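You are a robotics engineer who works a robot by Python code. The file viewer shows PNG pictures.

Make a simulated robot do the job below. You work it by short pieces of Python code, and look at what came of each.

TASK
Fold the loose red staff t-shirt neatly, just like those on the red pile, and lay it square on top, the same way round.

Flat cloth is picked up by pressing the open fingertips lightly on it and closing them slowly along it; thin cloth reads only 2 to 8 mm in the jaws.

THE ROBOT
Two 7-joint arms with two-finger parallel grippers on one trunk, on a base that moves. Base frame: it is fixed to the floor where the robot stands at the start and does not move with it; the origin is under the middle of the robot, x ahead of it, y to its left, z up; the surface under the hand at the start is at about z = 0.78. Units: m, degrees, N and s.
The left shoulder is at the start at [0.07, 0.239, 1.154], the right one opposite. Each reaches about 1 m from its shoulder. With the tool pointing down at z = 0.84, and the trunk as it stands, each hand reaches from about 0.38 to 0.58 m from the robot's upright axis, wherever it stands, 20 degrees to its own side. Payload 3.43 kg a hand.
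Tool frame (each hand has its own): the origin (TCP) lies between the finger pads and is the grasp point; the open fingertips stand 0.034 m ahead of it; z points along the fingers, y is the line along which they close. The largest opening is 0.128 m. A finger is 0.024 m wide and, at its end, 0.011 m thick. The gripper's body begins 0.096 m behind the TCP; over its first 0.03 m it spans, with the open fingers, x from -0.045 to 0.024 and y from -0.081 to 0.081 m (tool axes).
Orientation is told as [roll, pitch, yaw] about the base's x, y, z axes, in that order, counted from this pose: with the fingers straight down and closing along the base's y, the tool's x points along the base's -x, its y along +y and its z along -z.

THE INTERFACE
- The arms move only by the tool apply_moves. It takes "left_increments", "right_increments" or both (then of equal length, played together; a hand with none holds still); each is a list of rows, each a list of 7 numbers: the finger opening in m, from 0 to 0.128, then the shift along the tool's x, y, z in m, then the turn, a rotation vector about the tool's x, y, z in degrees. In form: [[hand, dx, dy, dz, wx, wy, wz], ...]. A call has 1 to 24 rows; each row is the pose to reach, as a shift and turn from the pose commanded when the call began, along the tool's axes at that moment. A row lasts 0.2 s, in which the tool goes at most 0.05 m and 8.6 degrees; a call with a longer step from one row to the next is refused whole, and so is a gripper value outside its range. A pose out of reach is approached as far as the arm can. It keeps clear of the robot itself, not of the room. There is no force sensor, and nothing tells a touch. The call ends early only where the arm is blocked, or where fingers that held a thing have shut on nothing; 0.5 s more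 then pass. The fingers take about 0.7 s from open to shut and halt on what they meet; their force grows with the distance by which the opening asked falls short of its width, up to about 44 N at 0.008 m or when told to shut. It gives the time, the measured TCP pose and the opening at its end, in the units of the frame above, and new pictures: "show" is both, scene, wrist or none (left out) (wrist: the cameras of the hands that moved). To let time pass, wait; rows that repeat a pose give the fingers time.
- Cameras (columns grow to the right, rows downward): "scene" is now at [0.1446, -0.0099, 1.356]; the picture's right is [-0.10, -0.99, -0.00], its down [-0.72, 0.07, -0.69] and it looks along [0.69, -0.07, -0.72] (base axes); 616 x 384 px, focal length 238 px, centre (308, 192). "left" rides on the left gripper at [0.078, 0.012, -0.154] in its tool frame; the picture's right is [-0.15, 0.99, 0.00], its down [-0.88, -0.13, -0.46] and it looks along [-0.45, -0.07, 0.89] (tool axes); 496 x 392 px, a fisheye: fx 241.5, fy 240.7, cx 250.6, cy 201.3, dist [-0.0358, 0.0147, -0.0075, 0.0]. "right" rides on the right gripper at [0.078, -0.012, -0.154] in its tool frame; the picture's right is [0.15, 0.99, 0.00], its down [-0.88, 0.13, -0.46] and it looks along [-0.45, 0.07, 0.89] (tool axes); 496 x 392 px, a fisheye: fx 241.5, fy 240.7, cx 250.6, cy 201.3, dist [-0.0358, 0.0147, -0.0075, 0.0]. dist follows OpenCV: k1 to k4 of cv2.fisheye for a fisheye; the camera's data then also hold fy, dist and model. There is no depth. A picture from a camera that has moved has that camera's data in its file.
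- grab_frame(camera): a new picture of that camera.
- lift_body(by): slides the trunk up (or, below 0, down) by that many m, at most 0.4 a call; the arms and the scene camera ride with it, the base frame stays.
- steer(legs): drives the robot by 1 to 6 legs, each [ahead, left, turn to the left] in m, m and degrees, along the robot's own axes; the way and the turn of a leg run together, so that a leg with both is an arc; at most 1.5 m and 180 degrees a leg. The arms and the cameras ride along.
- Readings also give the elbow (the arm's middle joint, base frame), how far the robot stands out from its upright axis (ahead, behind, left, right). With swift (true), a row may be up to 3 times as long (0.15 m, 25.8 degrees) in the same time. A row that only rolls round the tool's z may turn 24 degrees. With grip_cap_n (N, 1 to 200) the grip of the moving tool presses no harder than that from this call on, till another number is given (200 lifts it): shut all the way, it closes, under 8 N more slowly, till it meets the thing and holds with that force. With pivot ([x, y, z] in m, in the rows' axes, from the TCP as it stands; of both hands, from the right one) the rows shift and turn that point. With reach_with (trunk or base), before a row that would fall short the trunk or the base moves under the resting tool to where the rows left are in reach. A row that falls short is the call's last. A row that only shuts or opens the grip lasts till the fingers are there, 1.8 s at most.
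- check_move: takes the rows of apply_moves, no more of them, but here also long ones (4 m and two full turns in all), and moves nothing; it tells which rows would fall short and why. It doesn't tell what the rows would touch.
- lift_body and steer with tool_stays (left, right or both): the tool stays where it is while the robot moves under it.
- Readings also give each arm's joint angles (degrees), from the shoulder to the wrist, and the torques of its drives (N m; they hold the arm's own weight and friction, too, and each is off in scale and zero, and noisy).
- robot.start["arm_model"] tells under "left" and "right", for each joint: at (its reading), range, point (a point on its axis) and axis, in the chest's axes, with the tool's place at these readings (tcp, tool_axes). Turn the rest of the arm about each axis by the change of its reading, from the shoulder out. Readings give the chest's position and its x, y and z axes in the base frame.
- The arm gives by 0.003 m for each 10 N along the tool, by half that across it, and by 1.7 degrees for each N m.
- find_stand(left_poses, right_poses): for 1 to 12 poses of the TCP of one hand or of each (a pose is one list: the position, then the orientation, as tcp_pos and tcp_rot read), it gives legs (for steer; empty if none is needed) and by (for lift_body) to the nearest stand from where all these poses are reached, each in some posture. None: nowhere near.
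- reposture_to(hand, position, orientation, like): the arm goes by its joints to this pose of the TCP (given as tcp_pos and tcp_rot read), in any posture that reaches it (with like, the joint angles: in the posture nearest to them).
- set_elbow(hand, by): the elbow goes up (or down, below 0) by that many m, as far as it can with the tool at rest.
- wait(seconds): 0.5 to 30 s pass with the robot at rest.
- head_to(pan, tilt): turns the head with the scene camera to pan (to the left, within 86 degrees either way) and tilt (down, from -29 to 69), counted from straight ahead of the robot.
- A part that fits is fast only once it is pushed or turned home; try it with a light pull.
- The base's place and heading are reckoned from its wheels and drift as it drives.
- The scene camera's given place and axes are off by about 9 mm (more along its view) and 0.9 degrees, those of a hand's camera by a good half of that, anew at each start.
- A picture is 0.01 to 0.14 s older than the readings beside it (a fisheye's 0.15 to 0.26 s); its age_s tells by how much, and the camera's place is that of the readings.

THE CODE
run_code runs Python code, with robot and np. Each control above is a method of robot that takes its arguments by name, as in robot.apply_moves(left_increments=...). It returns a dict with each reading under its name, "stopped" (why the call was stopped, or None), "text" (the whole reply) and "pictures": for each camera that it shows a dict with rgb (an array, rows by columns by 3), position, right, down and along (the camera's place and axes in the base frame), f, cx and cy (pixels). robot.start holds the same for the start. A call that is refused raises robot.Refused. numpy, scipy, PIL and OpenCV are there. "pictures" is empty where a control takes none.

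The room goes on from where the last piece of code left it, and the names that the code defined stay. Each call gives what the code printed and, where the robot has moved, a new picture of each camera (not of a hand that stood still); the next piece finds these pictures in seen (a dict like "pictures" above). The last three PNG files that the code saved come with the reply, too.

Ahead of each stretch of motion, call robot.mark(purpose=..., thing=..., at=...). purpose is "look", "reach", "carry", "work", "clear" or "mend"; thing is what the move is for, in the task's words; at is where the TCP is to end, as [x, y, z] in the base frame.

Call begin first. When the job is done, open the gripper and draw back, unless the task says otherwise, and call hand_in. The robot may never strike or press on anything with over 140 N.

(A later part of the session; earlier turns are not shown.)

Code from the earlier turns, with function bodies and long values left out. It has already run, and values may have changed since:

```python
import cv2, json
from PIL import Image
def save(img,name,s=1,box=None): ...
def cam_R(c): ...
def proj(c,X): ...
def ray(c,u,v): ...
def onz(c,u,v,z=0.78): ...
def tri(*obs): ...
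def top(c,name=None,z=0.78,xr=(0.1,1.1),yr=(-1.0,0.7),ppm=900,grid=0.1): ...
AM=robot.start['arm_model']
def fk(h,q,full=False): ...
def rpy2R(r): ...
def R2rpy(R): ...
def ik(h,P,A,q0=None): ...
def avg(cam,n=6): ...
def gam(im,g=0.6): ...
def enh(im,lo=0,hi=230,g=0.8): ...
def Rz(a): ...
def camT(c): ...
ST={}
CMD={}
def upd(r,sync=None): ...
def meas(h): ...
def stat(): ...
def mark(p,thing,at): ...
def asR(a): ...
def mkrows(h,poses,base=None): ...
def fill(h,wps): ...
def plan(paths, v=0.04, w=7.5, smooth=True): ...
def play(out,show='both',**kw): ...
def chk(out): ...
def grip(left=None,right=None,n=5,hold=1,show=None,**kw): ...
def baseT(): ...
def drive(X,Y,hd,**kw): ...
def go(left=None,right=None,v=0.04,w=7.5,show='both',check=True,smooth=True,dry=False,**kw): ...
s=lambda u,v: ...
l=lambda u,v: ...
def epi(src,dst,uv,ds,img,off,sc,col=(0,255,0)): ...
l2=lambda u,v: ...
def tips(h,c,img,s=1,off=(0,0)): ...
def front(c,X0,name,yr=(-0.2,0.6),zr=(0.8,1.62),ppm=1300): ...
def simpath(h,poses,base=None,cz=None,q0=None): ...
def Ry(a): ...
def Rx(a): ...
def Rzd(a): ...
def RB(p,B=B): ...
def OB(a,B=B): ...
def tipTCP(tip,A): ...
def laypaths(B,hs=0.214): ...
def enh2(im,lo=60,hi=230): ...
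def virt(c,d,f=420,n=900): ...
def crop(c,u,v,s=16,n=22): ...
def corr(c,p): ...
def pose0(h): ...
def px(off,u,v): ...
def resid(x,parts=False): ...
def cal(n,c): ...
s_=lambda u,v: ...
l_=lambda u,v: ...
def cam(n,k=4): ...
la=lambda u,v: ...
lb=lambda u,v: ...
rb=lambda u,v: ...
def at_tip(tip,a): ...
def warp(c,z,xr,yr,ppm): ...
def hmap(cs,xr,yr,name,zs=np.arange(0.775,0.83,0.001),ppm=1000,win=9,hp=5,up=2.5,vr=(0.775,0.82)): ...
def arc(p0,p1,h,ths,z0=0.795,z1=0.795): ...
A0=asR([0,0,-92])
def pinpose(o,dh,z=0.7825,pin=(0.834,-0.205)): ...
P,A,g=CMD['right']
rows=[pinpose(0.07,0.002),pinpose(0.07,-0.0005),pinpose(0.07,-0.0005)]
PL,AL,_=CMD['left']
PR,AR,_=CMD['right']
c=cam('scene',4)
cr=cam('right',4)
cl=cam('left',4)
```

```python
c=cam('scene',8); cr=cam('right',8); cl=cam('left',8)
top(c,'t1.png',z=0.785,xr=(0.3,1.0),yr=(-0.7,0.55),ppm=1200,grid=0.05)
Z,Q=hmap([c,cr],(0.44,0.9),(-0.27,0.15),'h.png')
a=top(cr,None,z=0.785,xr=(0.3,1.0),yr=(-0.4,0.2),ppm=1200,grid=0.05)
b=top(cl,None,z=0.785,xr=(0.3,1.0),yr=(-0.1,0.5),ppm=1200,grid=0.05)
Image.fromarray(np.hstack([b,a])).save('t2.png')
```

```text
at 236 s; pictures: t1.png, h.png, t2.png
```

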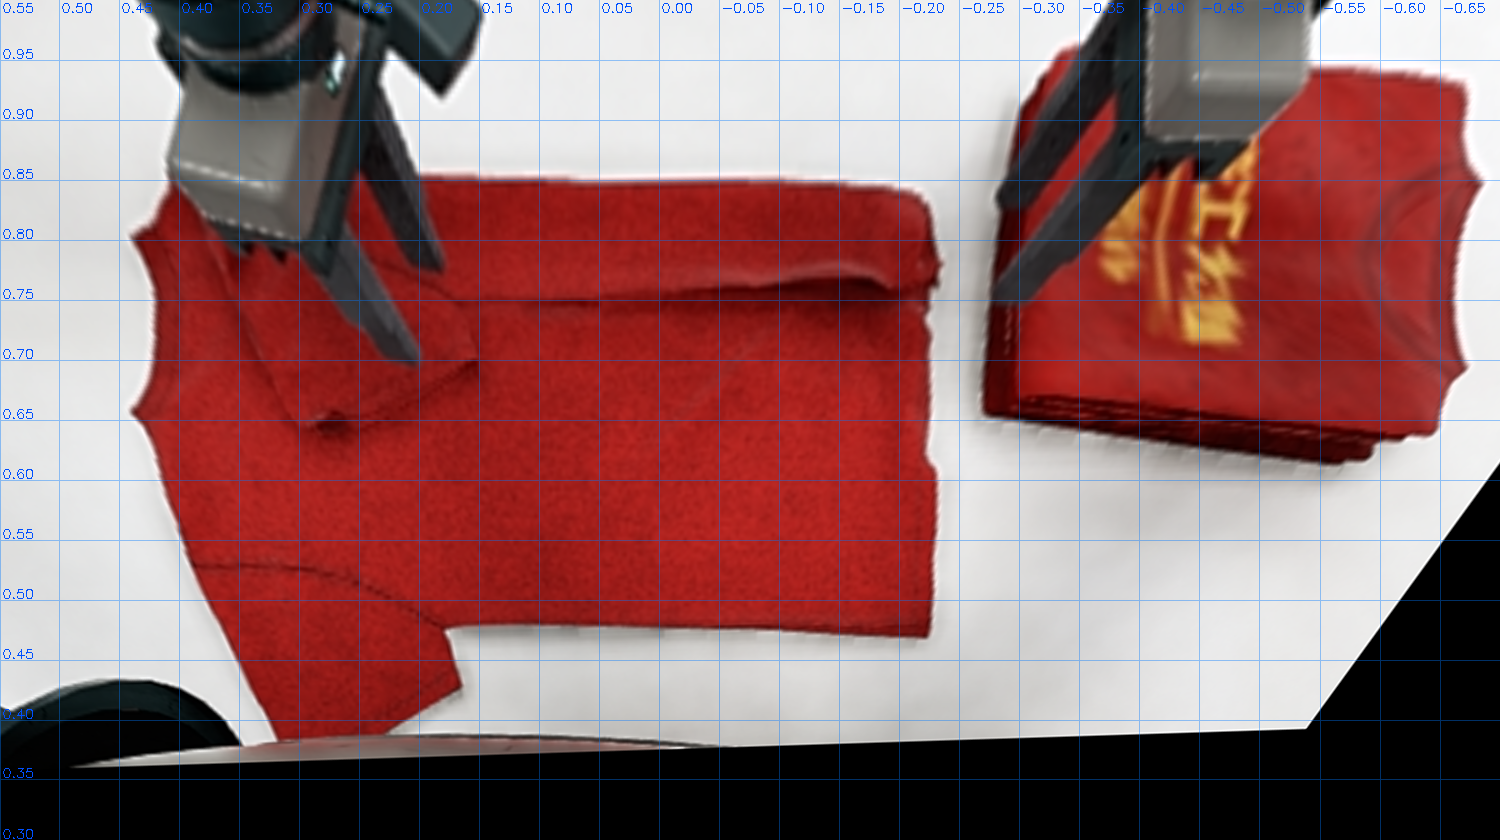

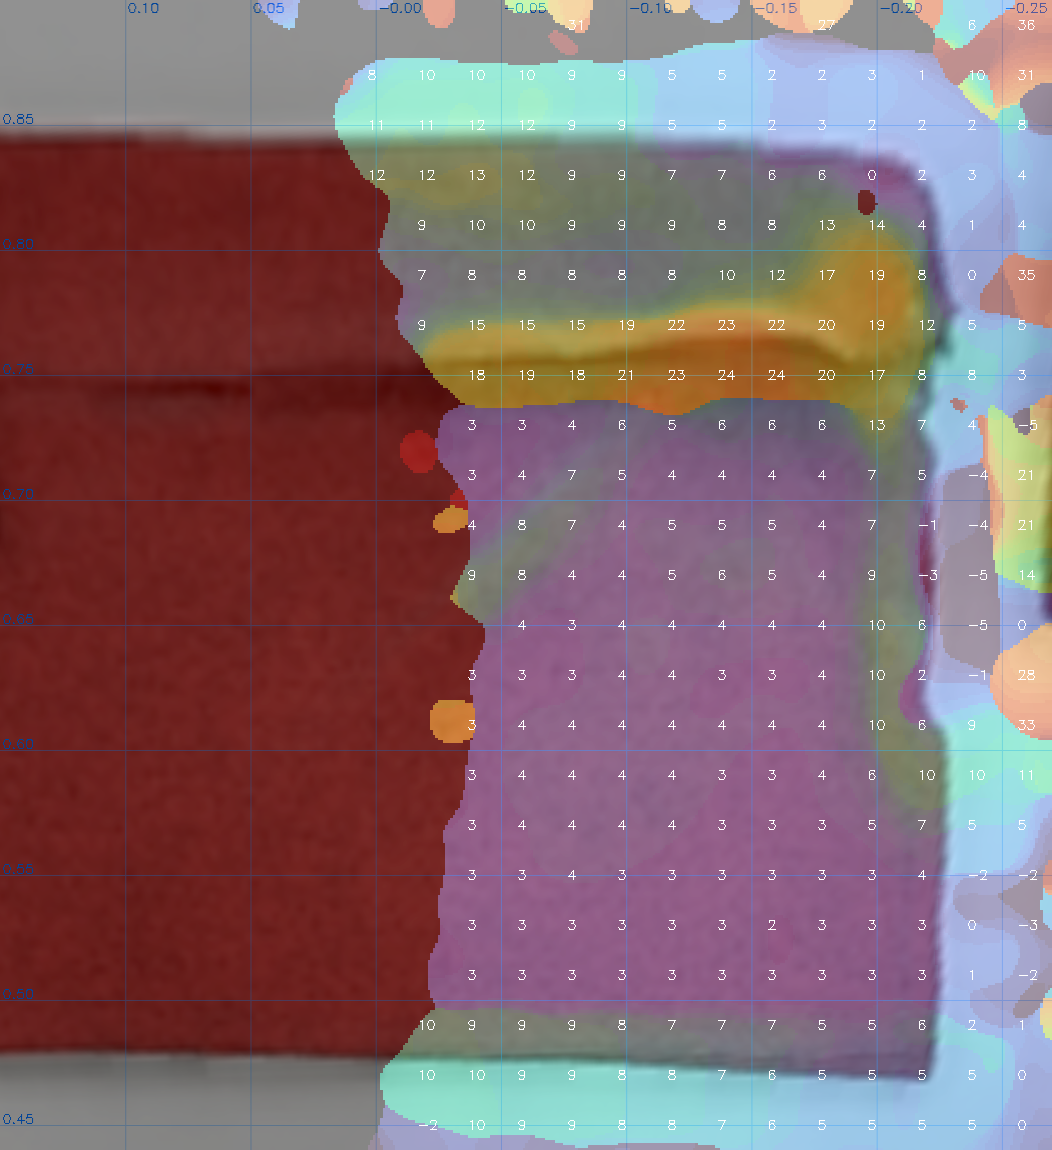

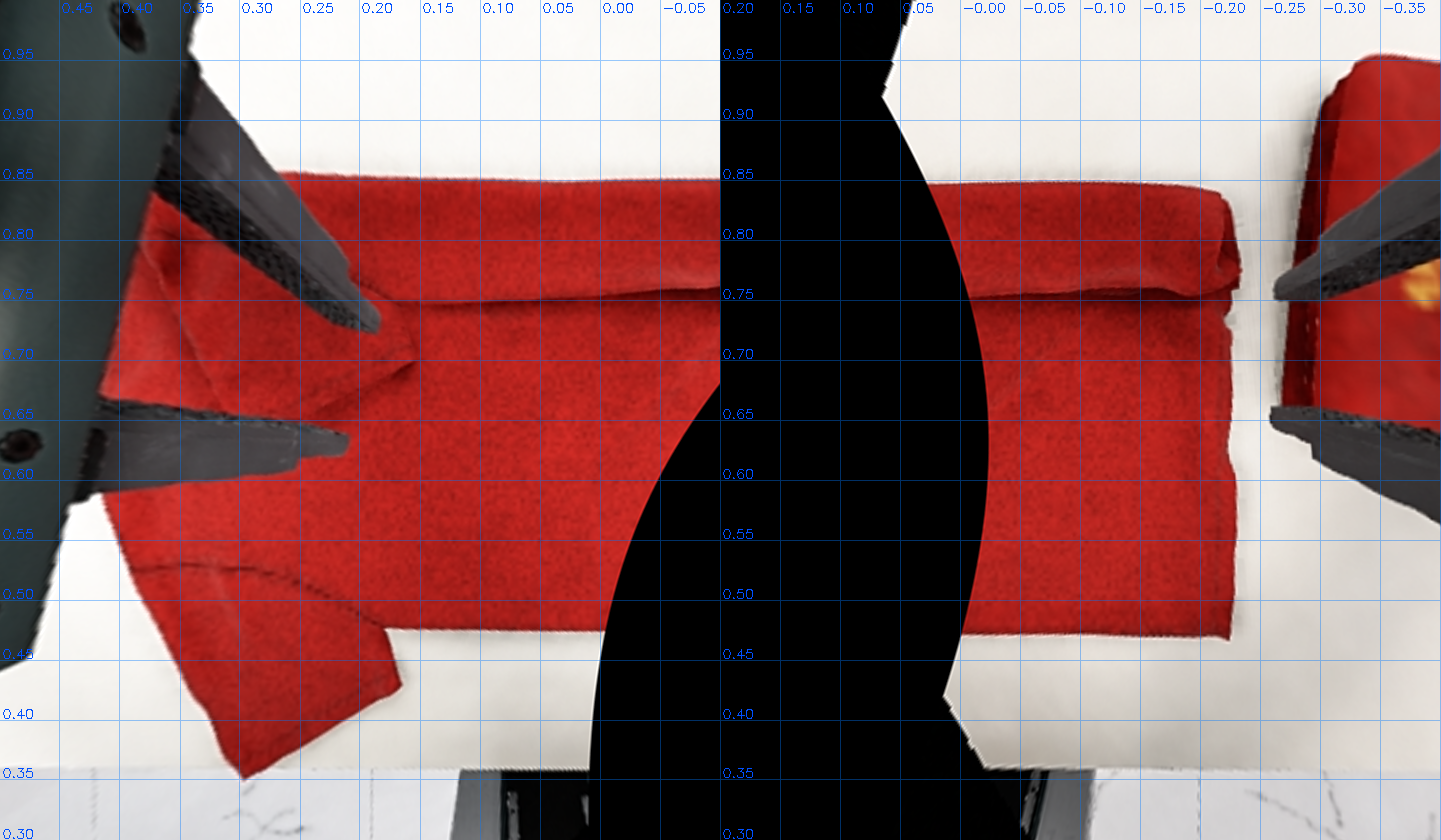

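```python
AL=[0,0,88]; AR=[0,0,-92]
ths=[0,25,50,75,100,125,150,180]
def nearfold(tl1,tr1,L0=(0.396,0.283),L1=(0.762,0.272),R0=(0.504,-0.207),R1=(0.626,-0.211)):
    pl=arc(L0,L1,0.14,ths,z0=0.79,z1=0.803); pr=arc(R0,R1,0.042,ths,z0=0.79,z1=0.797)
    f=np.array([0,.1,.25,.45,.65,.8,.92,1])
    return [at_tip(p,Ry(t)@asR(AL)) for p,t in zip(pl,f*tl1)],[at_tip(p,Ry(t)@asR(AR)) for p,t in zip(pr,f*tr1)]
for bx,by,bh in[(0.0,0.02,-4),(0.03,0.02,-4),(0.06,0.02,-4),(0.03,0.02,0),(0.06,0.0,0),(0.06,-0.03,0),(0.08,-0.05,0)]:
  for tl in(5,15,25):
    l,r_=nearfold(tl,35); l=[at_tip([0.375,0.283,0.779],AL)]+l
    E,Q=simpath('left',l,(bx,by,bh)); E2,Q2=simpath('right',r_,(bx,by,bh))
    print((bx,by,bh),tl,E.round(2),E2.max().round(2),Q[0].round(),Q[-1].round())
print(np.array(AM['left']['range']))
```

```text
(0.0, 0.02, -4) 5 [0.09 0.02 0.   0.   0.   0.   0.   0.   0.  ] 0.0 [ 110.   54. -140.  141. -104.   60.   -4.] [  98.   26. -126.   58.  -63.   72.  -65.]
(0.0, 0.02, -4) 15 [0.09 0.02 0.   0.   0.   0.   0.   0.   0.  ] 0.0 [ 110.   54. -140.  141. -104.   60.   -4.] [  91.   18. -123.   35.  -57.   88.  -77.]
(0.0, 0.02, -4) 25 [0.09 0.02 0.   0.   0.   0.   0.   0.   0.11] 0.0 [ 110.   54. -140.  141. -104.   60.   -4.] [  85.    9. -122.   10.  -57.   99.  -89.]
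(0.03, 0.02, -4) 5 [0.2  0.13 0.11 0.   0.   0.   0.   0.   0.  ] 0.0 [ 111.   54. -142.  141.  -98.   58.   -8.] [ 102.   29. -131.   68.  -62.   67.  -60.]
(0.03, 0.02, -4) 15 [0.2  0.13 0.09 0.   0.   0.   0.   0.   0.  ] 0.0 [ 111.   54. -142.  141.  -98.   58.   -8.] [  97.   23. -130.   51.  -53.   81.  -71.]
(0.03, 0.02, -4) 25 [0.2  0.13 0.07 0.   0.   0.   0.   0.   0.  ] 0.0 [ 111.   54. -142.  141.  -98.   58.   -8.] [  86.   11. -129.   17.  -49.  101.  -86.]
(0.06, 0.02, -4) 5 [0.31 0.24 0.22 0.03 0.   0.   0.   0.   0.  ] 0.0 [ 111.   54. -144.  141.  -93.   57.  -11.] [ 106.   30. -136.   76.  -61.   62.  -57.]
(0.06, 0.02, -4) 15 [0.31 0.24 0.2  0.   0.   0.   0.   0.   0.  ] 0.0 [ 111.   54. -144.  141.  -93.   57.  -11.] [  99.   27. -130.   62.  -56.   77.  -65.]
(0.06, 0.02, -4) 25 [0.31 0.24 0.18 0.   0.   0.   0.   0.   0.  ] 0.0 [ 111.   54. -144.  141.  -93.   57.  -11.] [  93.   20. -129.   43.  -50.   92.  -74.]
(0.03, 0.02, 0) 5 [0.14 0.07 0.04 0.   0.   0.   0.   0.   0.  ] 0.0 [ 111.   48. -141.  141. -101.   57.   -4.] [ 100.   23. -130.   62.  -60.   69.  -63.]
(0.03, 0.02, 0) 15 [0.14 0.07 0.02 0.   0.   0.   0.   0.   0.  ] 0.0 [ 111.   48. -141.  141. -101.   57.   -4.] [  94.   16. -128.   43.  -53.   84.  -74.]
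(0.03, 0.02, 0) 25 [0.14 0.07 0.01 0.   0.   0.   0.   0.   0.06] 0.0 [ 111.   48. -141.  141. -101.   57.   -4.] [  85.    4. -125.   10.  -54.  101.  -88.]
(0.06, 0.0, 0) 5 [0.24 0.18 0.15 0.   0.   0.   0.   0.   0.  ] 0.0 [ 112.   53. -144.  141.  -96.   57.  -12.] [ 102.   28. -130.   72.  -63.   66.  -59.]
(0.06, 0.0, 0) 15 [0.24 0.18 0.13 0.   0.   0.   0.   0.   0.  ] 0.0 [ 112.   53. -144.  141.  -96.   57.  -12.] [  98.   22. -129.   56.  -55.   79.  -69.]
(0.06, 0.0, 0) 25 [0.24 0.18 0.11 0.   0.   0.   0.   0.   0.  ] 0.0 [ 112.   53. -144.  141.  -96.   57.  -12.] [  90.   14. -129.   32.  -50.   96.  -80.]
(0.06, -0.03, 0) 5 [0.21 0.15 0.13 0.   0.   0.   0.   0.   0.  ] 0.0 [ 113.   61. -144.  141.  -97.   60.  -19.] [ 102.   30. -130.   71.  -64.   67.  -62.]
(0.06, -0.03, 0) 15 [0.21 0.15 0.11 0.   0.   0.   0.   0.   0.  ] 0.0 [ 113.   61. -144.  141.  -97.   60.  -19.] [  97.   25. -128.   55.  -57.   80.  -71.]
(0.06, -0.03, 0) 25 [0.21 0.15 0.09 0.   0.   0.   0.   0.   0.  ] 0.0 [ 113.   61. -144.  141.  -97.   60.  -19.] [  90.   15. -129.   31.  -51.   96.  -83.]
(0.08, -0.05, 0) 5 [0.26 0.2  0.18 0.   0.   0.   0.   0.   0.  ] 0.0 [ 113.   69. -144.  141.  -95.   63.  -26.] [ 103.   34. -129.   76.  -67.   67.  -60.]
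(0.08, -0.05, 0) 15 [0.26 0.2  0.16 0.   0.   0.   0.   0.   0.  ] 0.0 [ 113.   69. -144.  141.  -95.   63.  -26.] [  99.   29. -128.   62.  -59.   79.  -69.]
(0.08, -0.05, 0) 25 [0.26 0.2  0.14 0.   0.   0.   0.   0.   0.  ] 0.0 [ 113.   69. -144.  141.  -95.   63.  -26.] [  93.   21. -128.   42.  -53.   93.  -79.]
[[ -66.  170.]
 [ -23.  147.]
 [-147.  147.]
 [   2.  144.]
 [-164.  164.]
 [-115.  115.]
 [-172.  172.]]
at 236 s; pictures: none, as the robot has not moved
```

```python
mark('reach','near sleeve and near hem corner of the red t-shirt',[0.375,0.283,0.813])
r=drive(-0.012,0.02,-2); 
go(left=[at_tip([0.378,0.283,0.85],AL)+(0.042,)],right=[at_tip([0.483,-0.207,0.85],AR)+(0.042,)],v=0.04,show=None); stat()
c=cam('scene',6); cr=cam('right',6); cl=cam('left',6)
top(c,'t1.png',z=0.783,xr=(0.3,1.0),yr=(-0.7,0.55),ppm=1200,grid=0.05)
a=top(cr,None,z=0.783,xr=(0.3,0.7),yr=(-0.3,0.05),ppm=2000,grid=0.05)
b=top(cl,None,z=0.783,xr=(0.3,0.7),yr=(0.05,0.42),ppm=2000,grid=0.05)
Image.fromarray(np.hstack([b,a])).save('t2.png')
```

```text
4 rows: every row is in reach
left P [0.3775 0.2836 0.8839] rpy [ 0.1 -0.3 87.9] w 0.0411 err [-0.0005  0.0006 -0.0001] q [98, 61, -106, 144, -96, 82, -8] elb [0.31 0.61 1.18]
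right P [ 0.483  -0.2072  0.8839] rpy [  0.1  -0.2 -91.8] w 0.0413 err [-0.     -0.0002 -0.0001] q [93, 46, -99, 122, -92, 83, -14] elb [ 0.36 -0.52  1.16]
base [-0.017  0.017] -2.0 chest z 1.1533 head [4.9, 51.9] t 240.8 stopped None
at 241 s; pictures: scene, right, left, t1.png, t2.png
```

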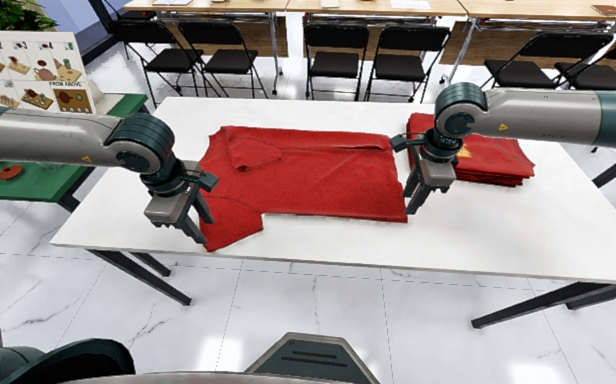

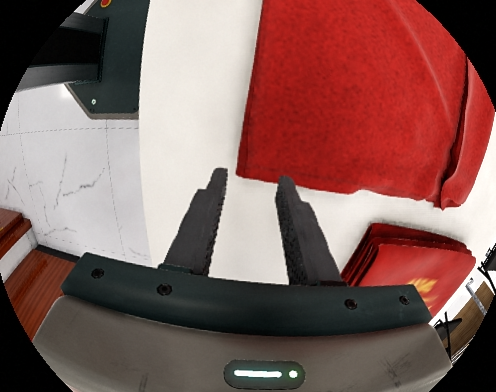

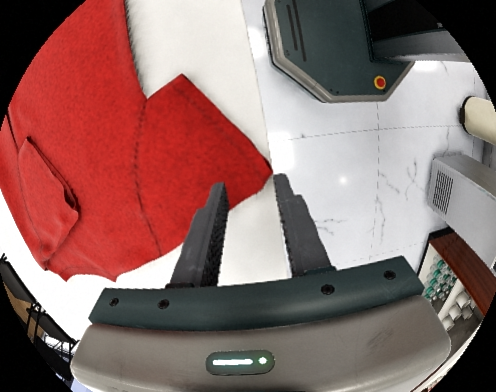

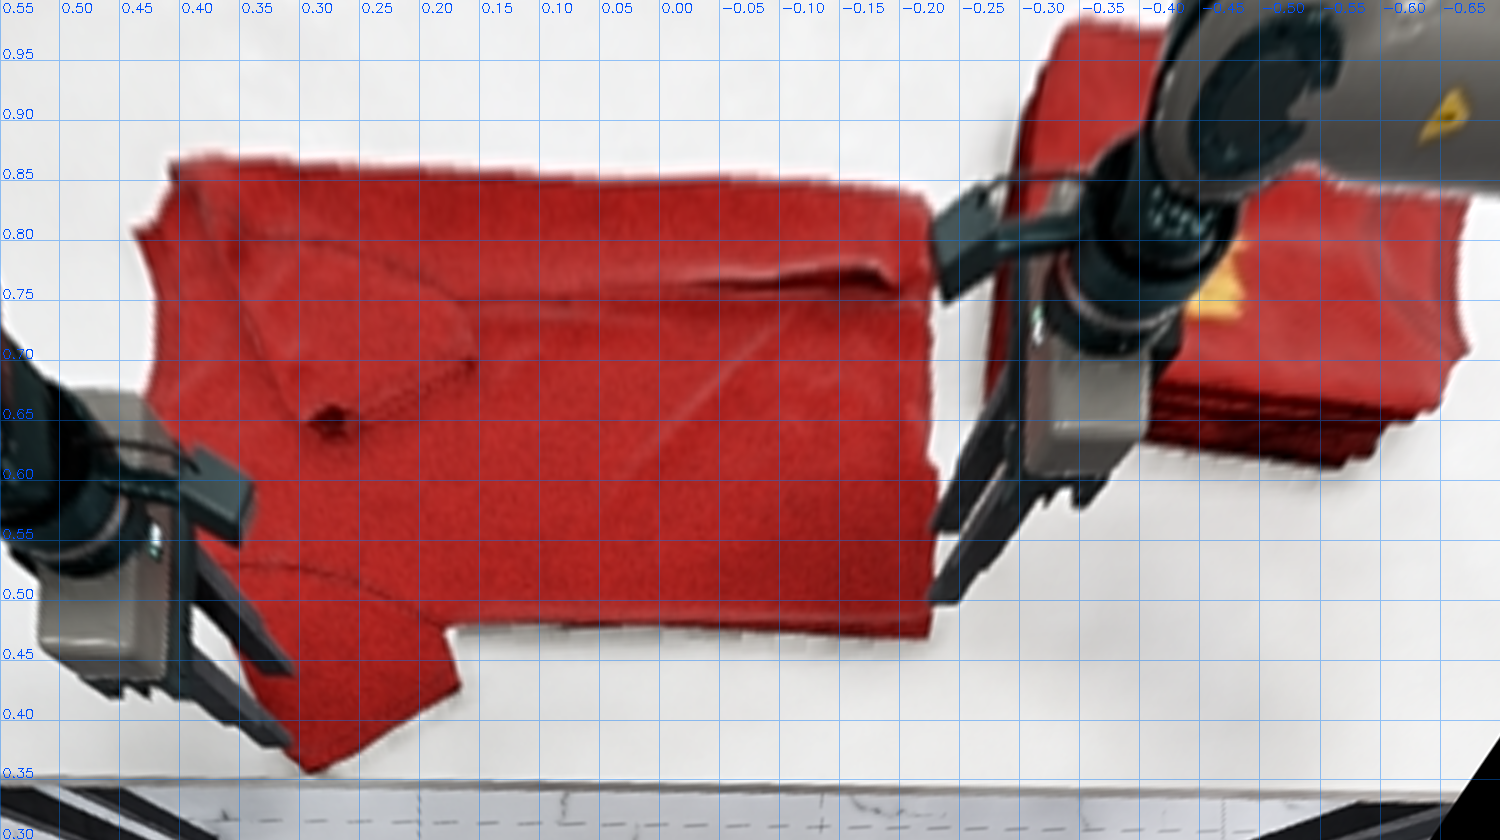

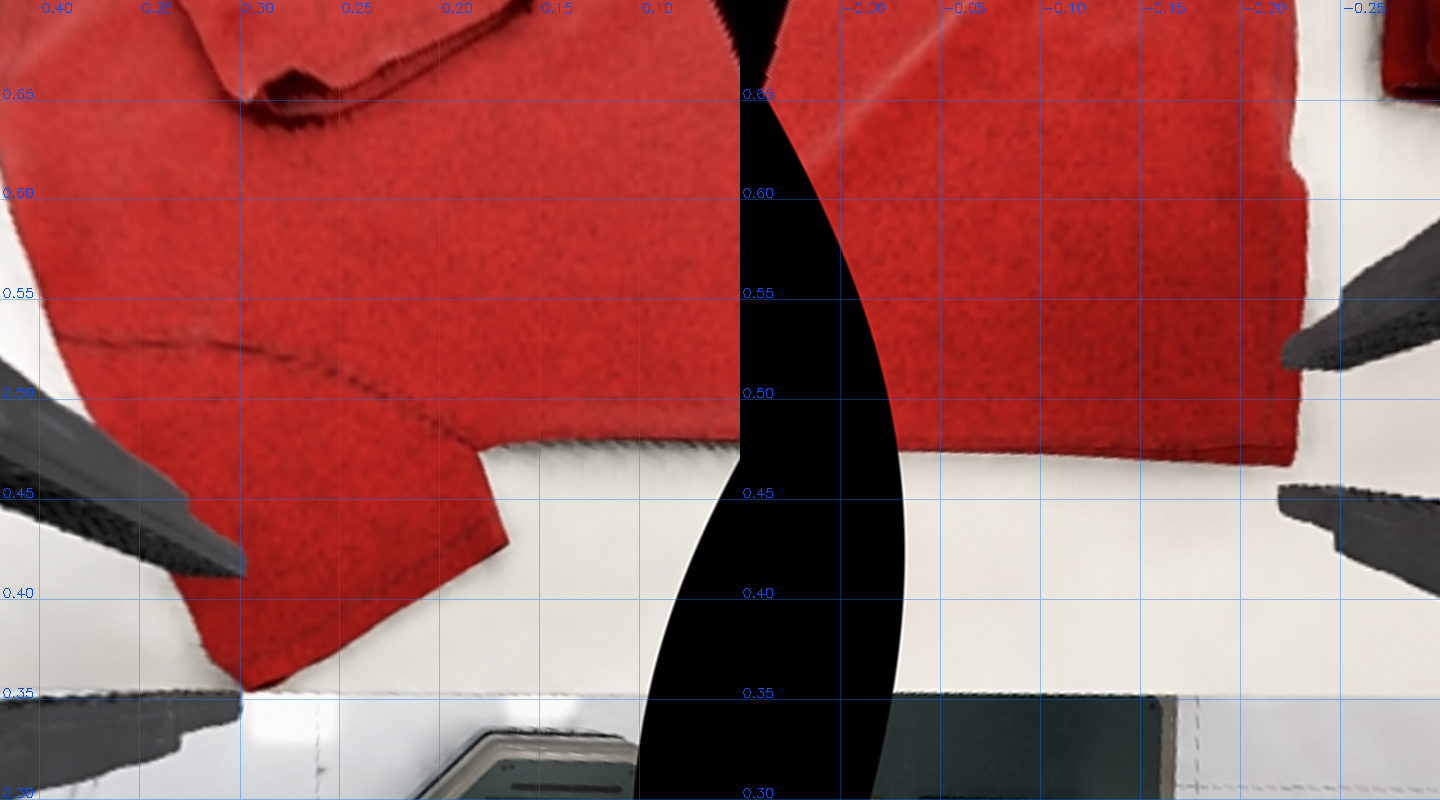

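```python
gL=np.array([0.376,0.289]); gR=np.array([0.481,-0.208]); o0=0.044
go(left=[at_tip([*gL,0.802],AL)+(o0,),at_tip([*gL,0.7792],AL)],right=[at_tip([*gR,0.802],AR)+(o0,),at_tip([*gR,0.7792],AR)],v=[0.03,0.012],show=None); stat()
def closefix(hs,n=8,frac=1.0):
    out={}
    for h,dirv in hs.items():
        P,A,g=CMD[h]; yv=A[:,1] if A[:,1]@np.array(dirv)>0 else -A[:,1]; yv=np.array([yv[0],yv[1],0])
        os_=list(np.linspace(g,0,n+1)[1:])+[0.0]
        out[h]=[(P+yv*frac*(g-max(o,0.006))/2,A,o) for o in os_]
    return play(out,None)
closefix({'left':[1,0,0],'right':[1,0,0]}); stat()
Lk=cam('left',3); Rk=cam('right',3)
Image.fromarray(np.hstack([cv2.resize(gam(c['rgb'],0.6)[90:290,150:350],None,fx=3.5,fy=3.5,interpolation=cv2.INTER_CUBIC) for c in(Lk,Rk)])).save('a.png')
```

```text
4 rows: every row is in reach
left P [0.3758 0.2892 0.816 ] rpy [-0.2 -0.3 87.9] w 0.0442 err [-0.0002  0.0002  0.0028] q [90, 61, -111, 141, -108, 77, -8] elb [0.31 0.61 1.14]
right P [ 0.4808 -0.2085  0.8161] rpy [  0.3  -0.2 -91.9] w 0.0445 err [-0.0002 -0.0005  0.0029] q [87, 45, -103, 121, -100, 78, -14] elb [ 0.36 -0.52  1.13]
base [-0.017  0.017] -2.0 chest z 1.1519 head [4.9, 51.9] t 242.0 stopped None
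left P [0.3938 0.2887 0.8161] rpy [-0.3 -0.1 87.8] w 0.0031 err [-0.0012  0.0003  0.0029] q [90, 60, -111, 138, -106, 76, -10] elb [0.31 0.61 1.14]
right P [ 0.4994 -0.2094  0.8163] rpy [  0.1  -0.1 -91.8] w 0.0039 err [-0.0006 -0.0008  0.0031] q [87, 45, -103, 117, -99, 78, -17] elb [ 0.36 -0.51  1.13]
base [-0.017  0.017] -2.0 chest z 1.1516 head [4.9, 51.9] t 248.7 stopped None
at 249 s; pictures: scene, right, left, a.png
```

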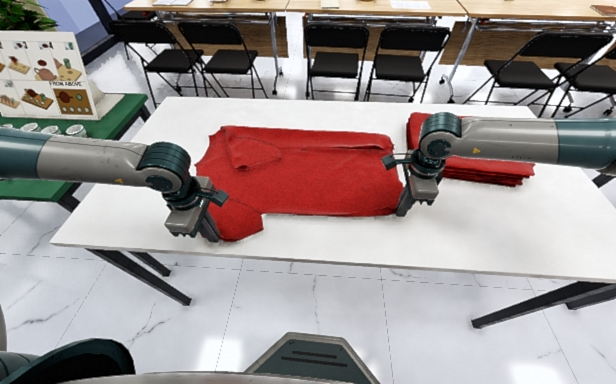

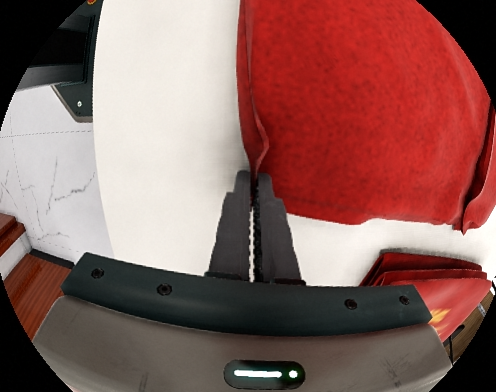

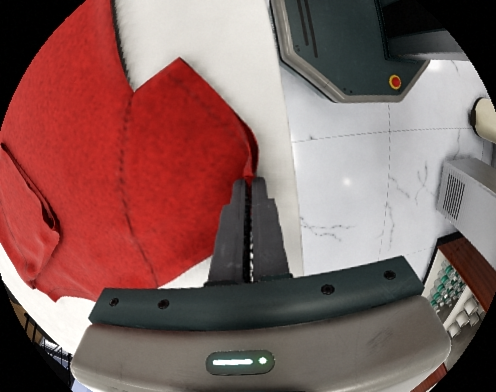

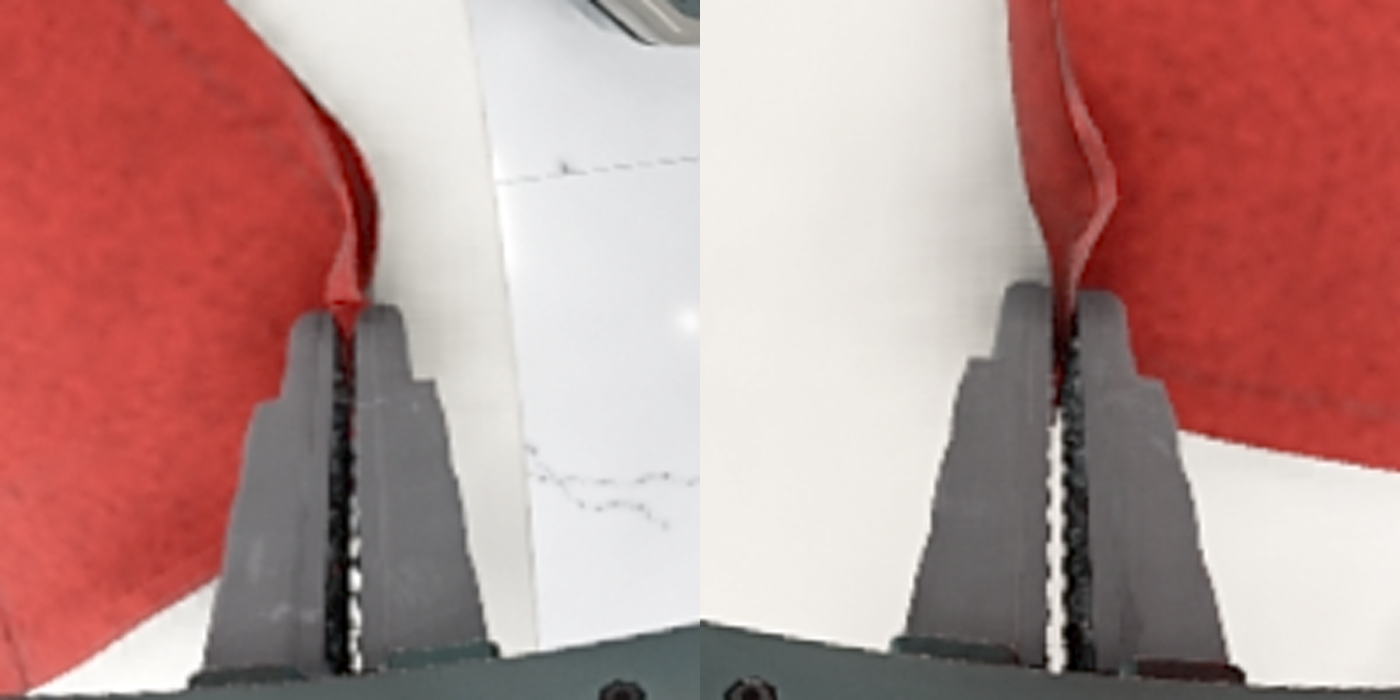

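```python
l,r_=nearfold(9,35,L0=(0.395,0.289),L1=(0.760,0.279),R0=(0.500,-0.208),R1=(0.626,-0.212))
mark('work','near side of the red t-shirt',[0.765,0.279,0.837])
go(left=l,right=r_,v=[0.014]+[0.028]*7,show=None); stat()
S=cam('scene',6); Lj=cam('left',4); Rj=cam('right',4)
top(S,'a.png',z=0.787,xr=(0.4,1.0),yr=(-0.4,0.55),ppm=1500,grid=0.05)
Image.fromarray(gam(np.hstack([top(Lj,z=0.788,xr=(0.5,0.92),yr=(0.02,0.46),ppm=1900,grid=0.05),top(Rj,z=0.788,xr=(0.5,0.92),yr=(-0.28,0.02),ppm=1900,grid=0.05)]),0.7)).save('b.png')
```

```text
19 rows: every row is in reach
left P [0.7656 0.2797 0.8373] rpy [ 9.   0.4 88. ] w 0.0031 err [0.0003 0.0007 0.0007] q [87, 22, -101, 42, -80, 88, -71] elb [0.48 0.37 1.13]
right P [ 0.6453 -0.2126  0.825 ] rpy [-34.8  -1.4 -91.6] w 0.0026 err [-0.0002 -0.0006  0.0001] q [83, 15, -101, 40, -71, 108, -64] elb [ 0.46 -0.31  1.1 ]
base [-0.017  0.017] -2.0 chest z 1.1576 head [4.9, 51.9] t 254.0 stopped None
at 254 s; pictures: scene, right, left, a.png, b.png
```

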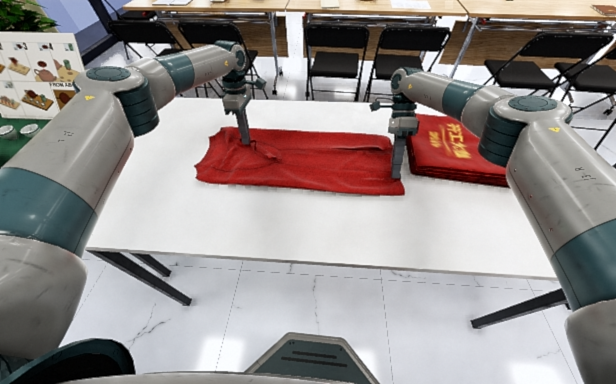

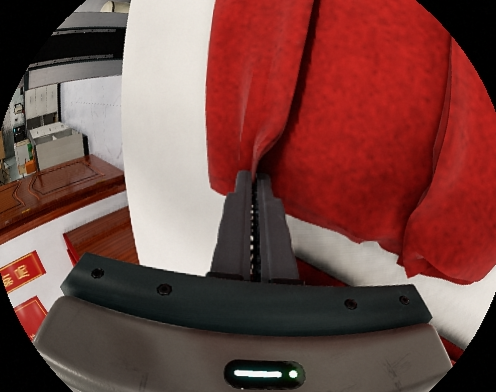

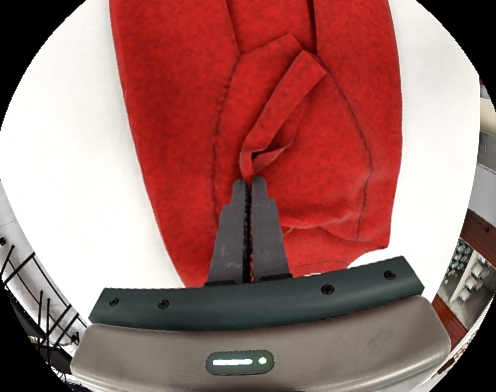

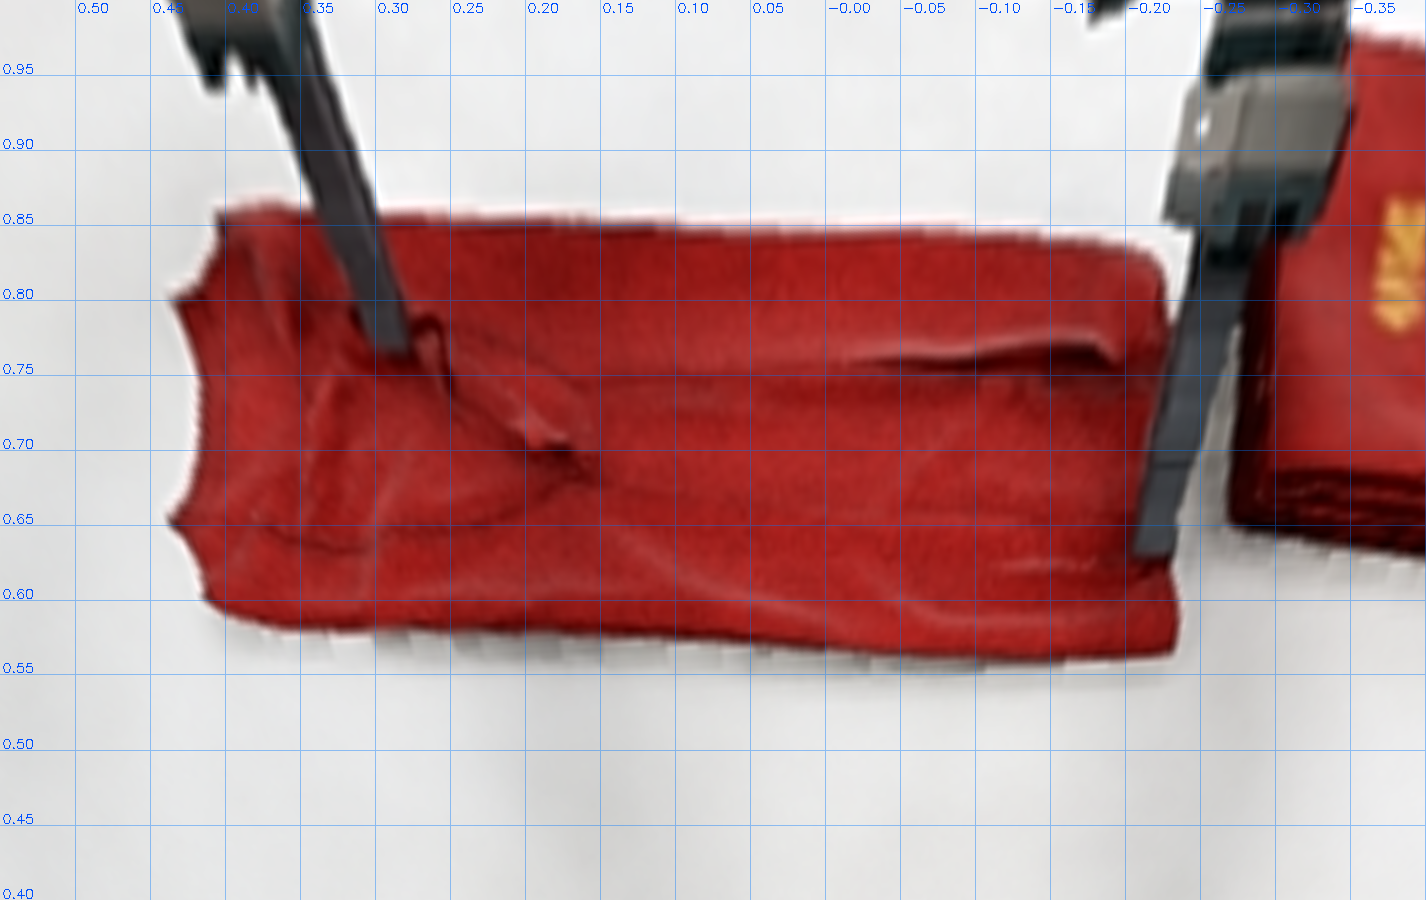

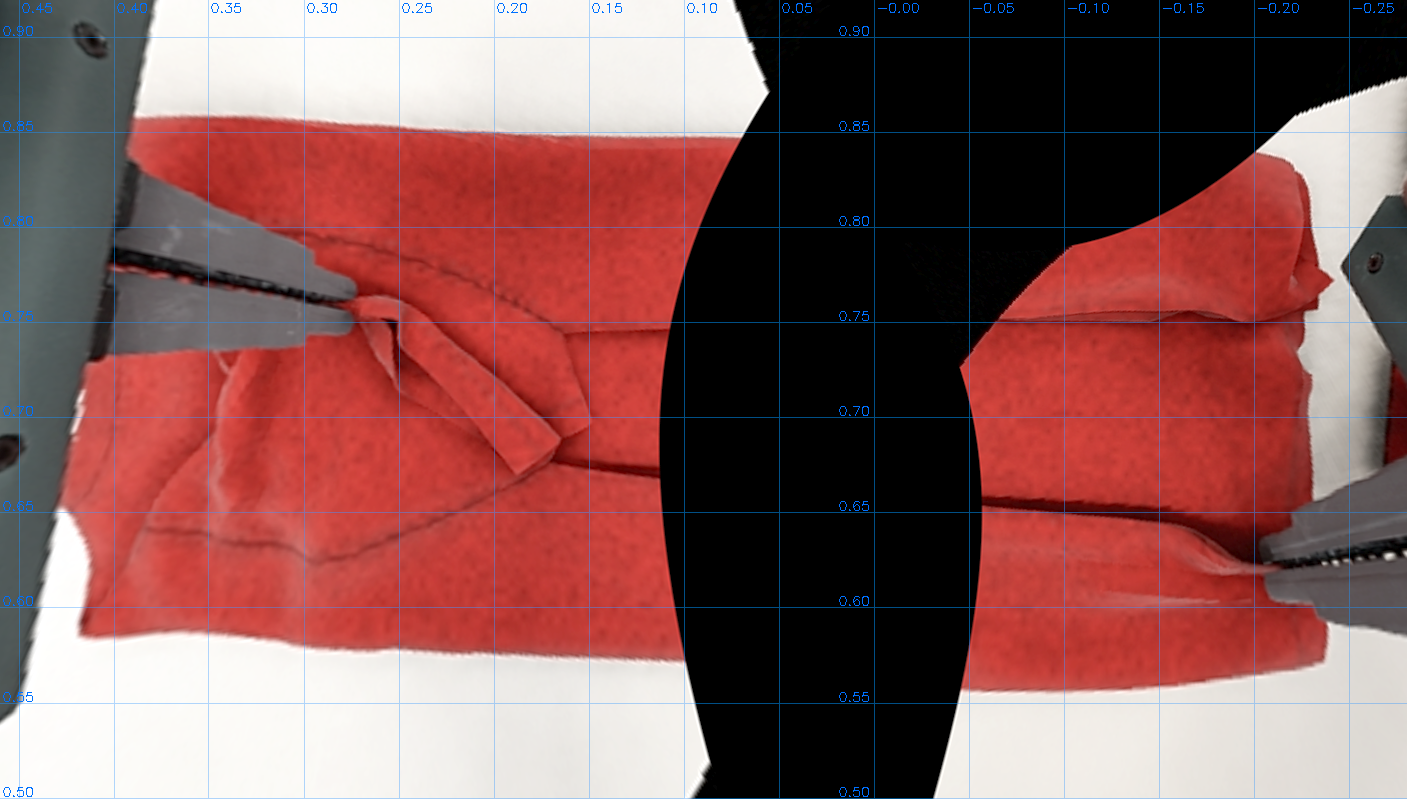

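```python
mark('clear','near side of the red t-shirt',[0.785,0.28,0.89])
AlT=lambda t:Ry(t)@asR(AL); ArT=lambda t:Ry(t)@asR(AR)
kw=dict(left=[at_tip([0.762,0.281,0.803],AlT(9)),at_tip([0.766,0.281,0.803],AlT(8))+(0.012,),at_tip([0.772,0.281,0.804],AlT(6))+(0.026,),at_tip([0.792,0.281,0.812],AlT(0)),at_tip([0.80,0.28,0.83],AlT(-4)),at_tip([0.79,0.275,0.865],AlT(-6))],
  right=[at_tip([0.632,-0.214,0.797],ArT(35)),at_tip([0.634,-0.214,0.798],ArT(35))+(0.012,),at_tip([0.639,-0.214,0.801],ArT(33))+(0.026,),at_tip([0.658,-0.214,0.808],ArT(27)),at_tip([0.678,-0.214,0.83],ArT(18)),at_tip([0.68,-0.214,0.865],ArT(8))],v=[0.006,0.004,0.005,0.014,0.02,0.03])
go(**kw,show=None); stat()
S=cam('scene',6); Lj=cam('left',6); Rj=cam('right',6)
top(S,'a.png',z=0.787,xr=(0.4,1.0),yr=(-0.4,0.55),ppm=1500,grid=0.05)
Image.fromarray(gam(np.hstack([top(Lj,z=0.788,xr=(0.5,0.92),yr=(0.02,0.46),ppm=1900,grid=0.05),top(Rj,z=0.788,xr=(0.5,0.92),yr=(-0.28,0.02),ppm=1900,grid=0.05)]),0.7)).save('b.png')
```

```text
8 rows: every row is in reach
left P [0.7859 0.2743 0.8991] rpy [-6.  -0.1 88. ] w 0.026 err [-0.0005 -0.0007  0.0003] q [93, 30, -100, 61, -87, 78, -59] elb [0.46 0.43 1.17]
right P [ 0.6843 -0.2142  0.8983] rpy [ -8.   -0.3 -91.8] w 0.0257 err [-0.0005 -0.0002 -0.0004] q [93, 28, -99, 70, -80, 89, -48] elb [ 0.43 -0.4   1.17]
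base [-0.017  0.017] -2.0 chest z 1.1576 head [4.9, 51.9] t 256.4 stopped None
at 256 s; pictures: scene, right, left, a.png, b.png
```

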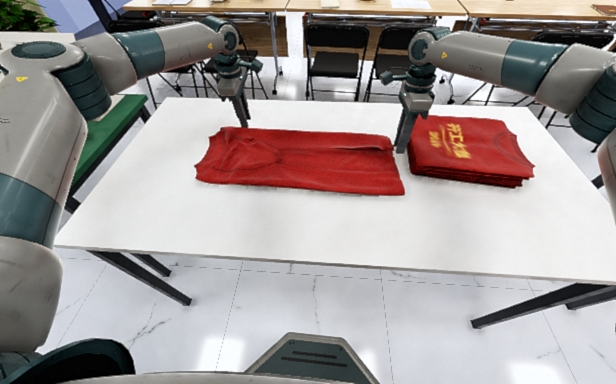

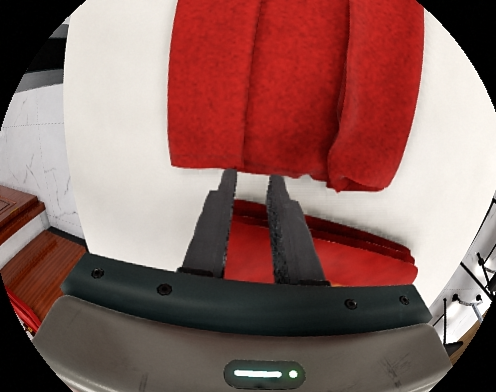

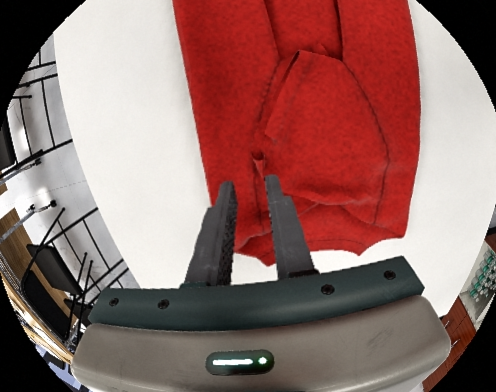

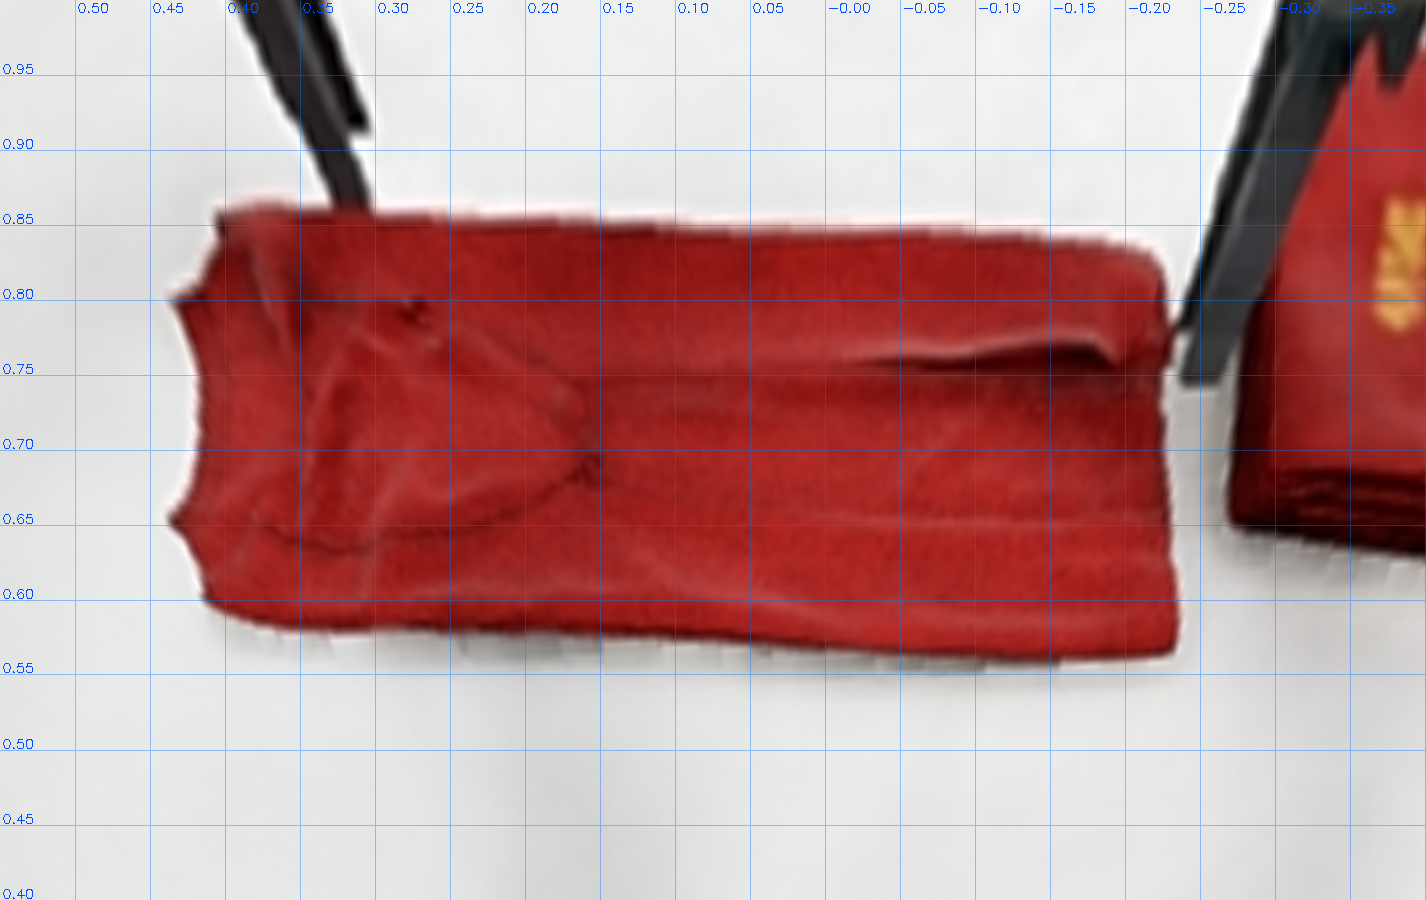

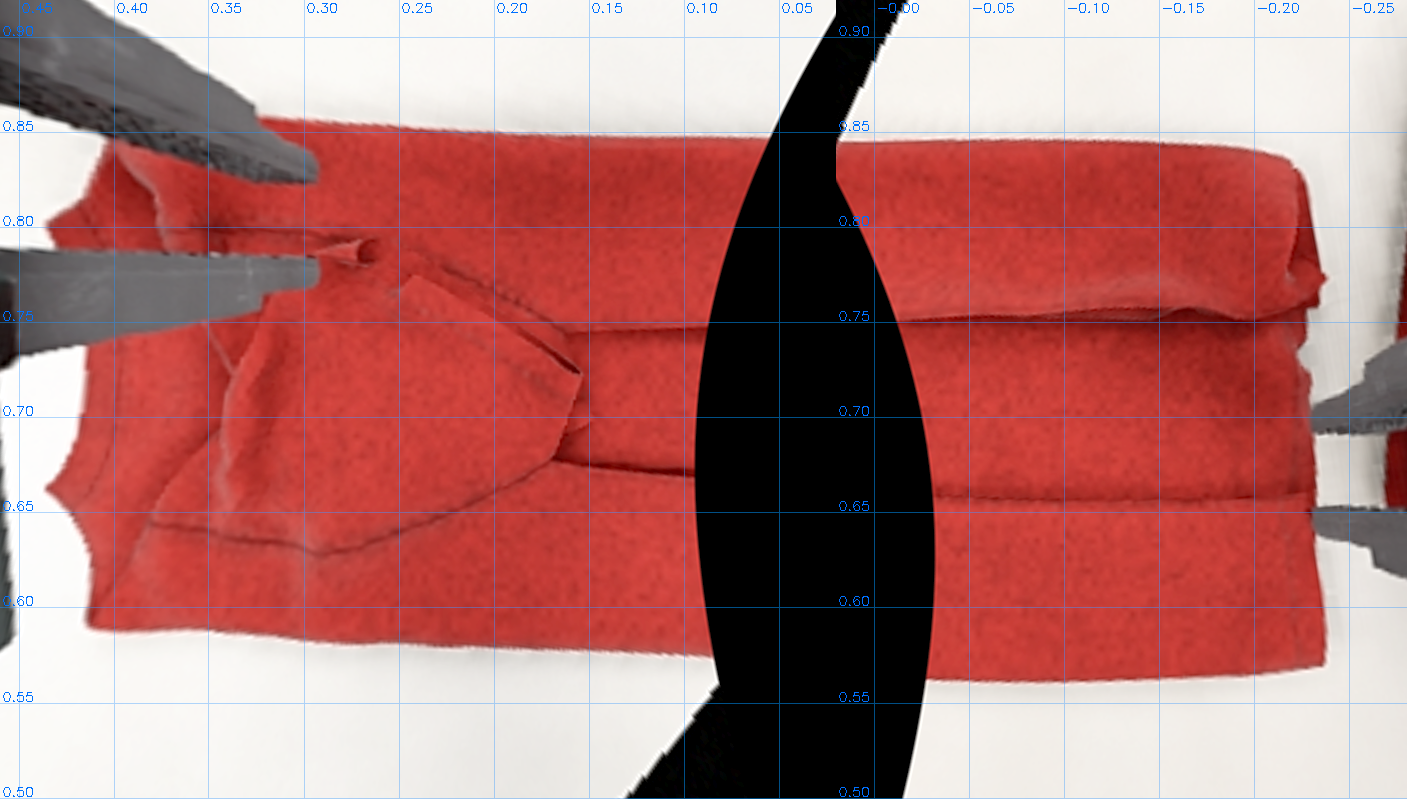

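```python
print(AM['left'])
S=cam('scene',8); Lj=cam('left',8); Rj=cam('right',8)
Z,Q=hmap([Lj,S],(0.54,0.9),(0.06,0.46),'a.png',up=3,win=7,hp=5)
Z,Q=hmap([Rj,S],(0.54,0.9),(-0.26,0.0),'b.png',up=3,win=7,hp=5)
save(gam(Rj['rgb'],0.7),'c.png',5,(160,80,430,230))
print({k:v for k,v in ST.items() if 'stand' in k or 'out' in k})
```

```text
{'at': [111.29, 29.47, -89.48, 97.29, -70.21, 98.37, -110.59], 'range': [[-66.0, 170.0], [-23.0, 147.0], [-147.0, 147.0], [2.0, 144.0], [-164.0, 164.0], [-115.0, 115.0], [-172.0, 172.0]], 'point': [[0.0654, 0.164, 0.0005], [0.0654, 0.2402, 0.0005], [0.1695, 0.3034, 0.0415], [0.4272, 0.4226, 0.1434], [0.4927, 0.3352, 0.1704], [0.5723, 0.1232, 0.2041], [0.5727, 0.1233, 0.1491]], 'axis': [[0.0, -1.0, 0.0006], [-0.3669, 0.0006, 0.9303], [-0.8099, -0.4921, -0.3191], [0.3711, -0.0085, -0.9286], [-0.3478, 0.9259, -0.1475], [0.9358, 0.3525, 0.0061], [-0.0065, -0.0003, 1.0]], 'slides': [False, False, False, False, False, False, False], 'tcp': [0.5738, 0.1233, -0.0319], 'tool_axes': [[-1.0, -0.0009, -0.0065], [-0.0009, 1.0, 0.0003], [0.0065, 0.0003, -1.0]]}
{'stands out': [0.85, 0.3, 0.5, 0.49], "right joints allow a turn about the tool's z of": [220.0, -120.0], "left joints allow a turn about the tool's z of": [110.0, -230.0]}
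at 256 s; pictures: a.png, b.png, c.png
```

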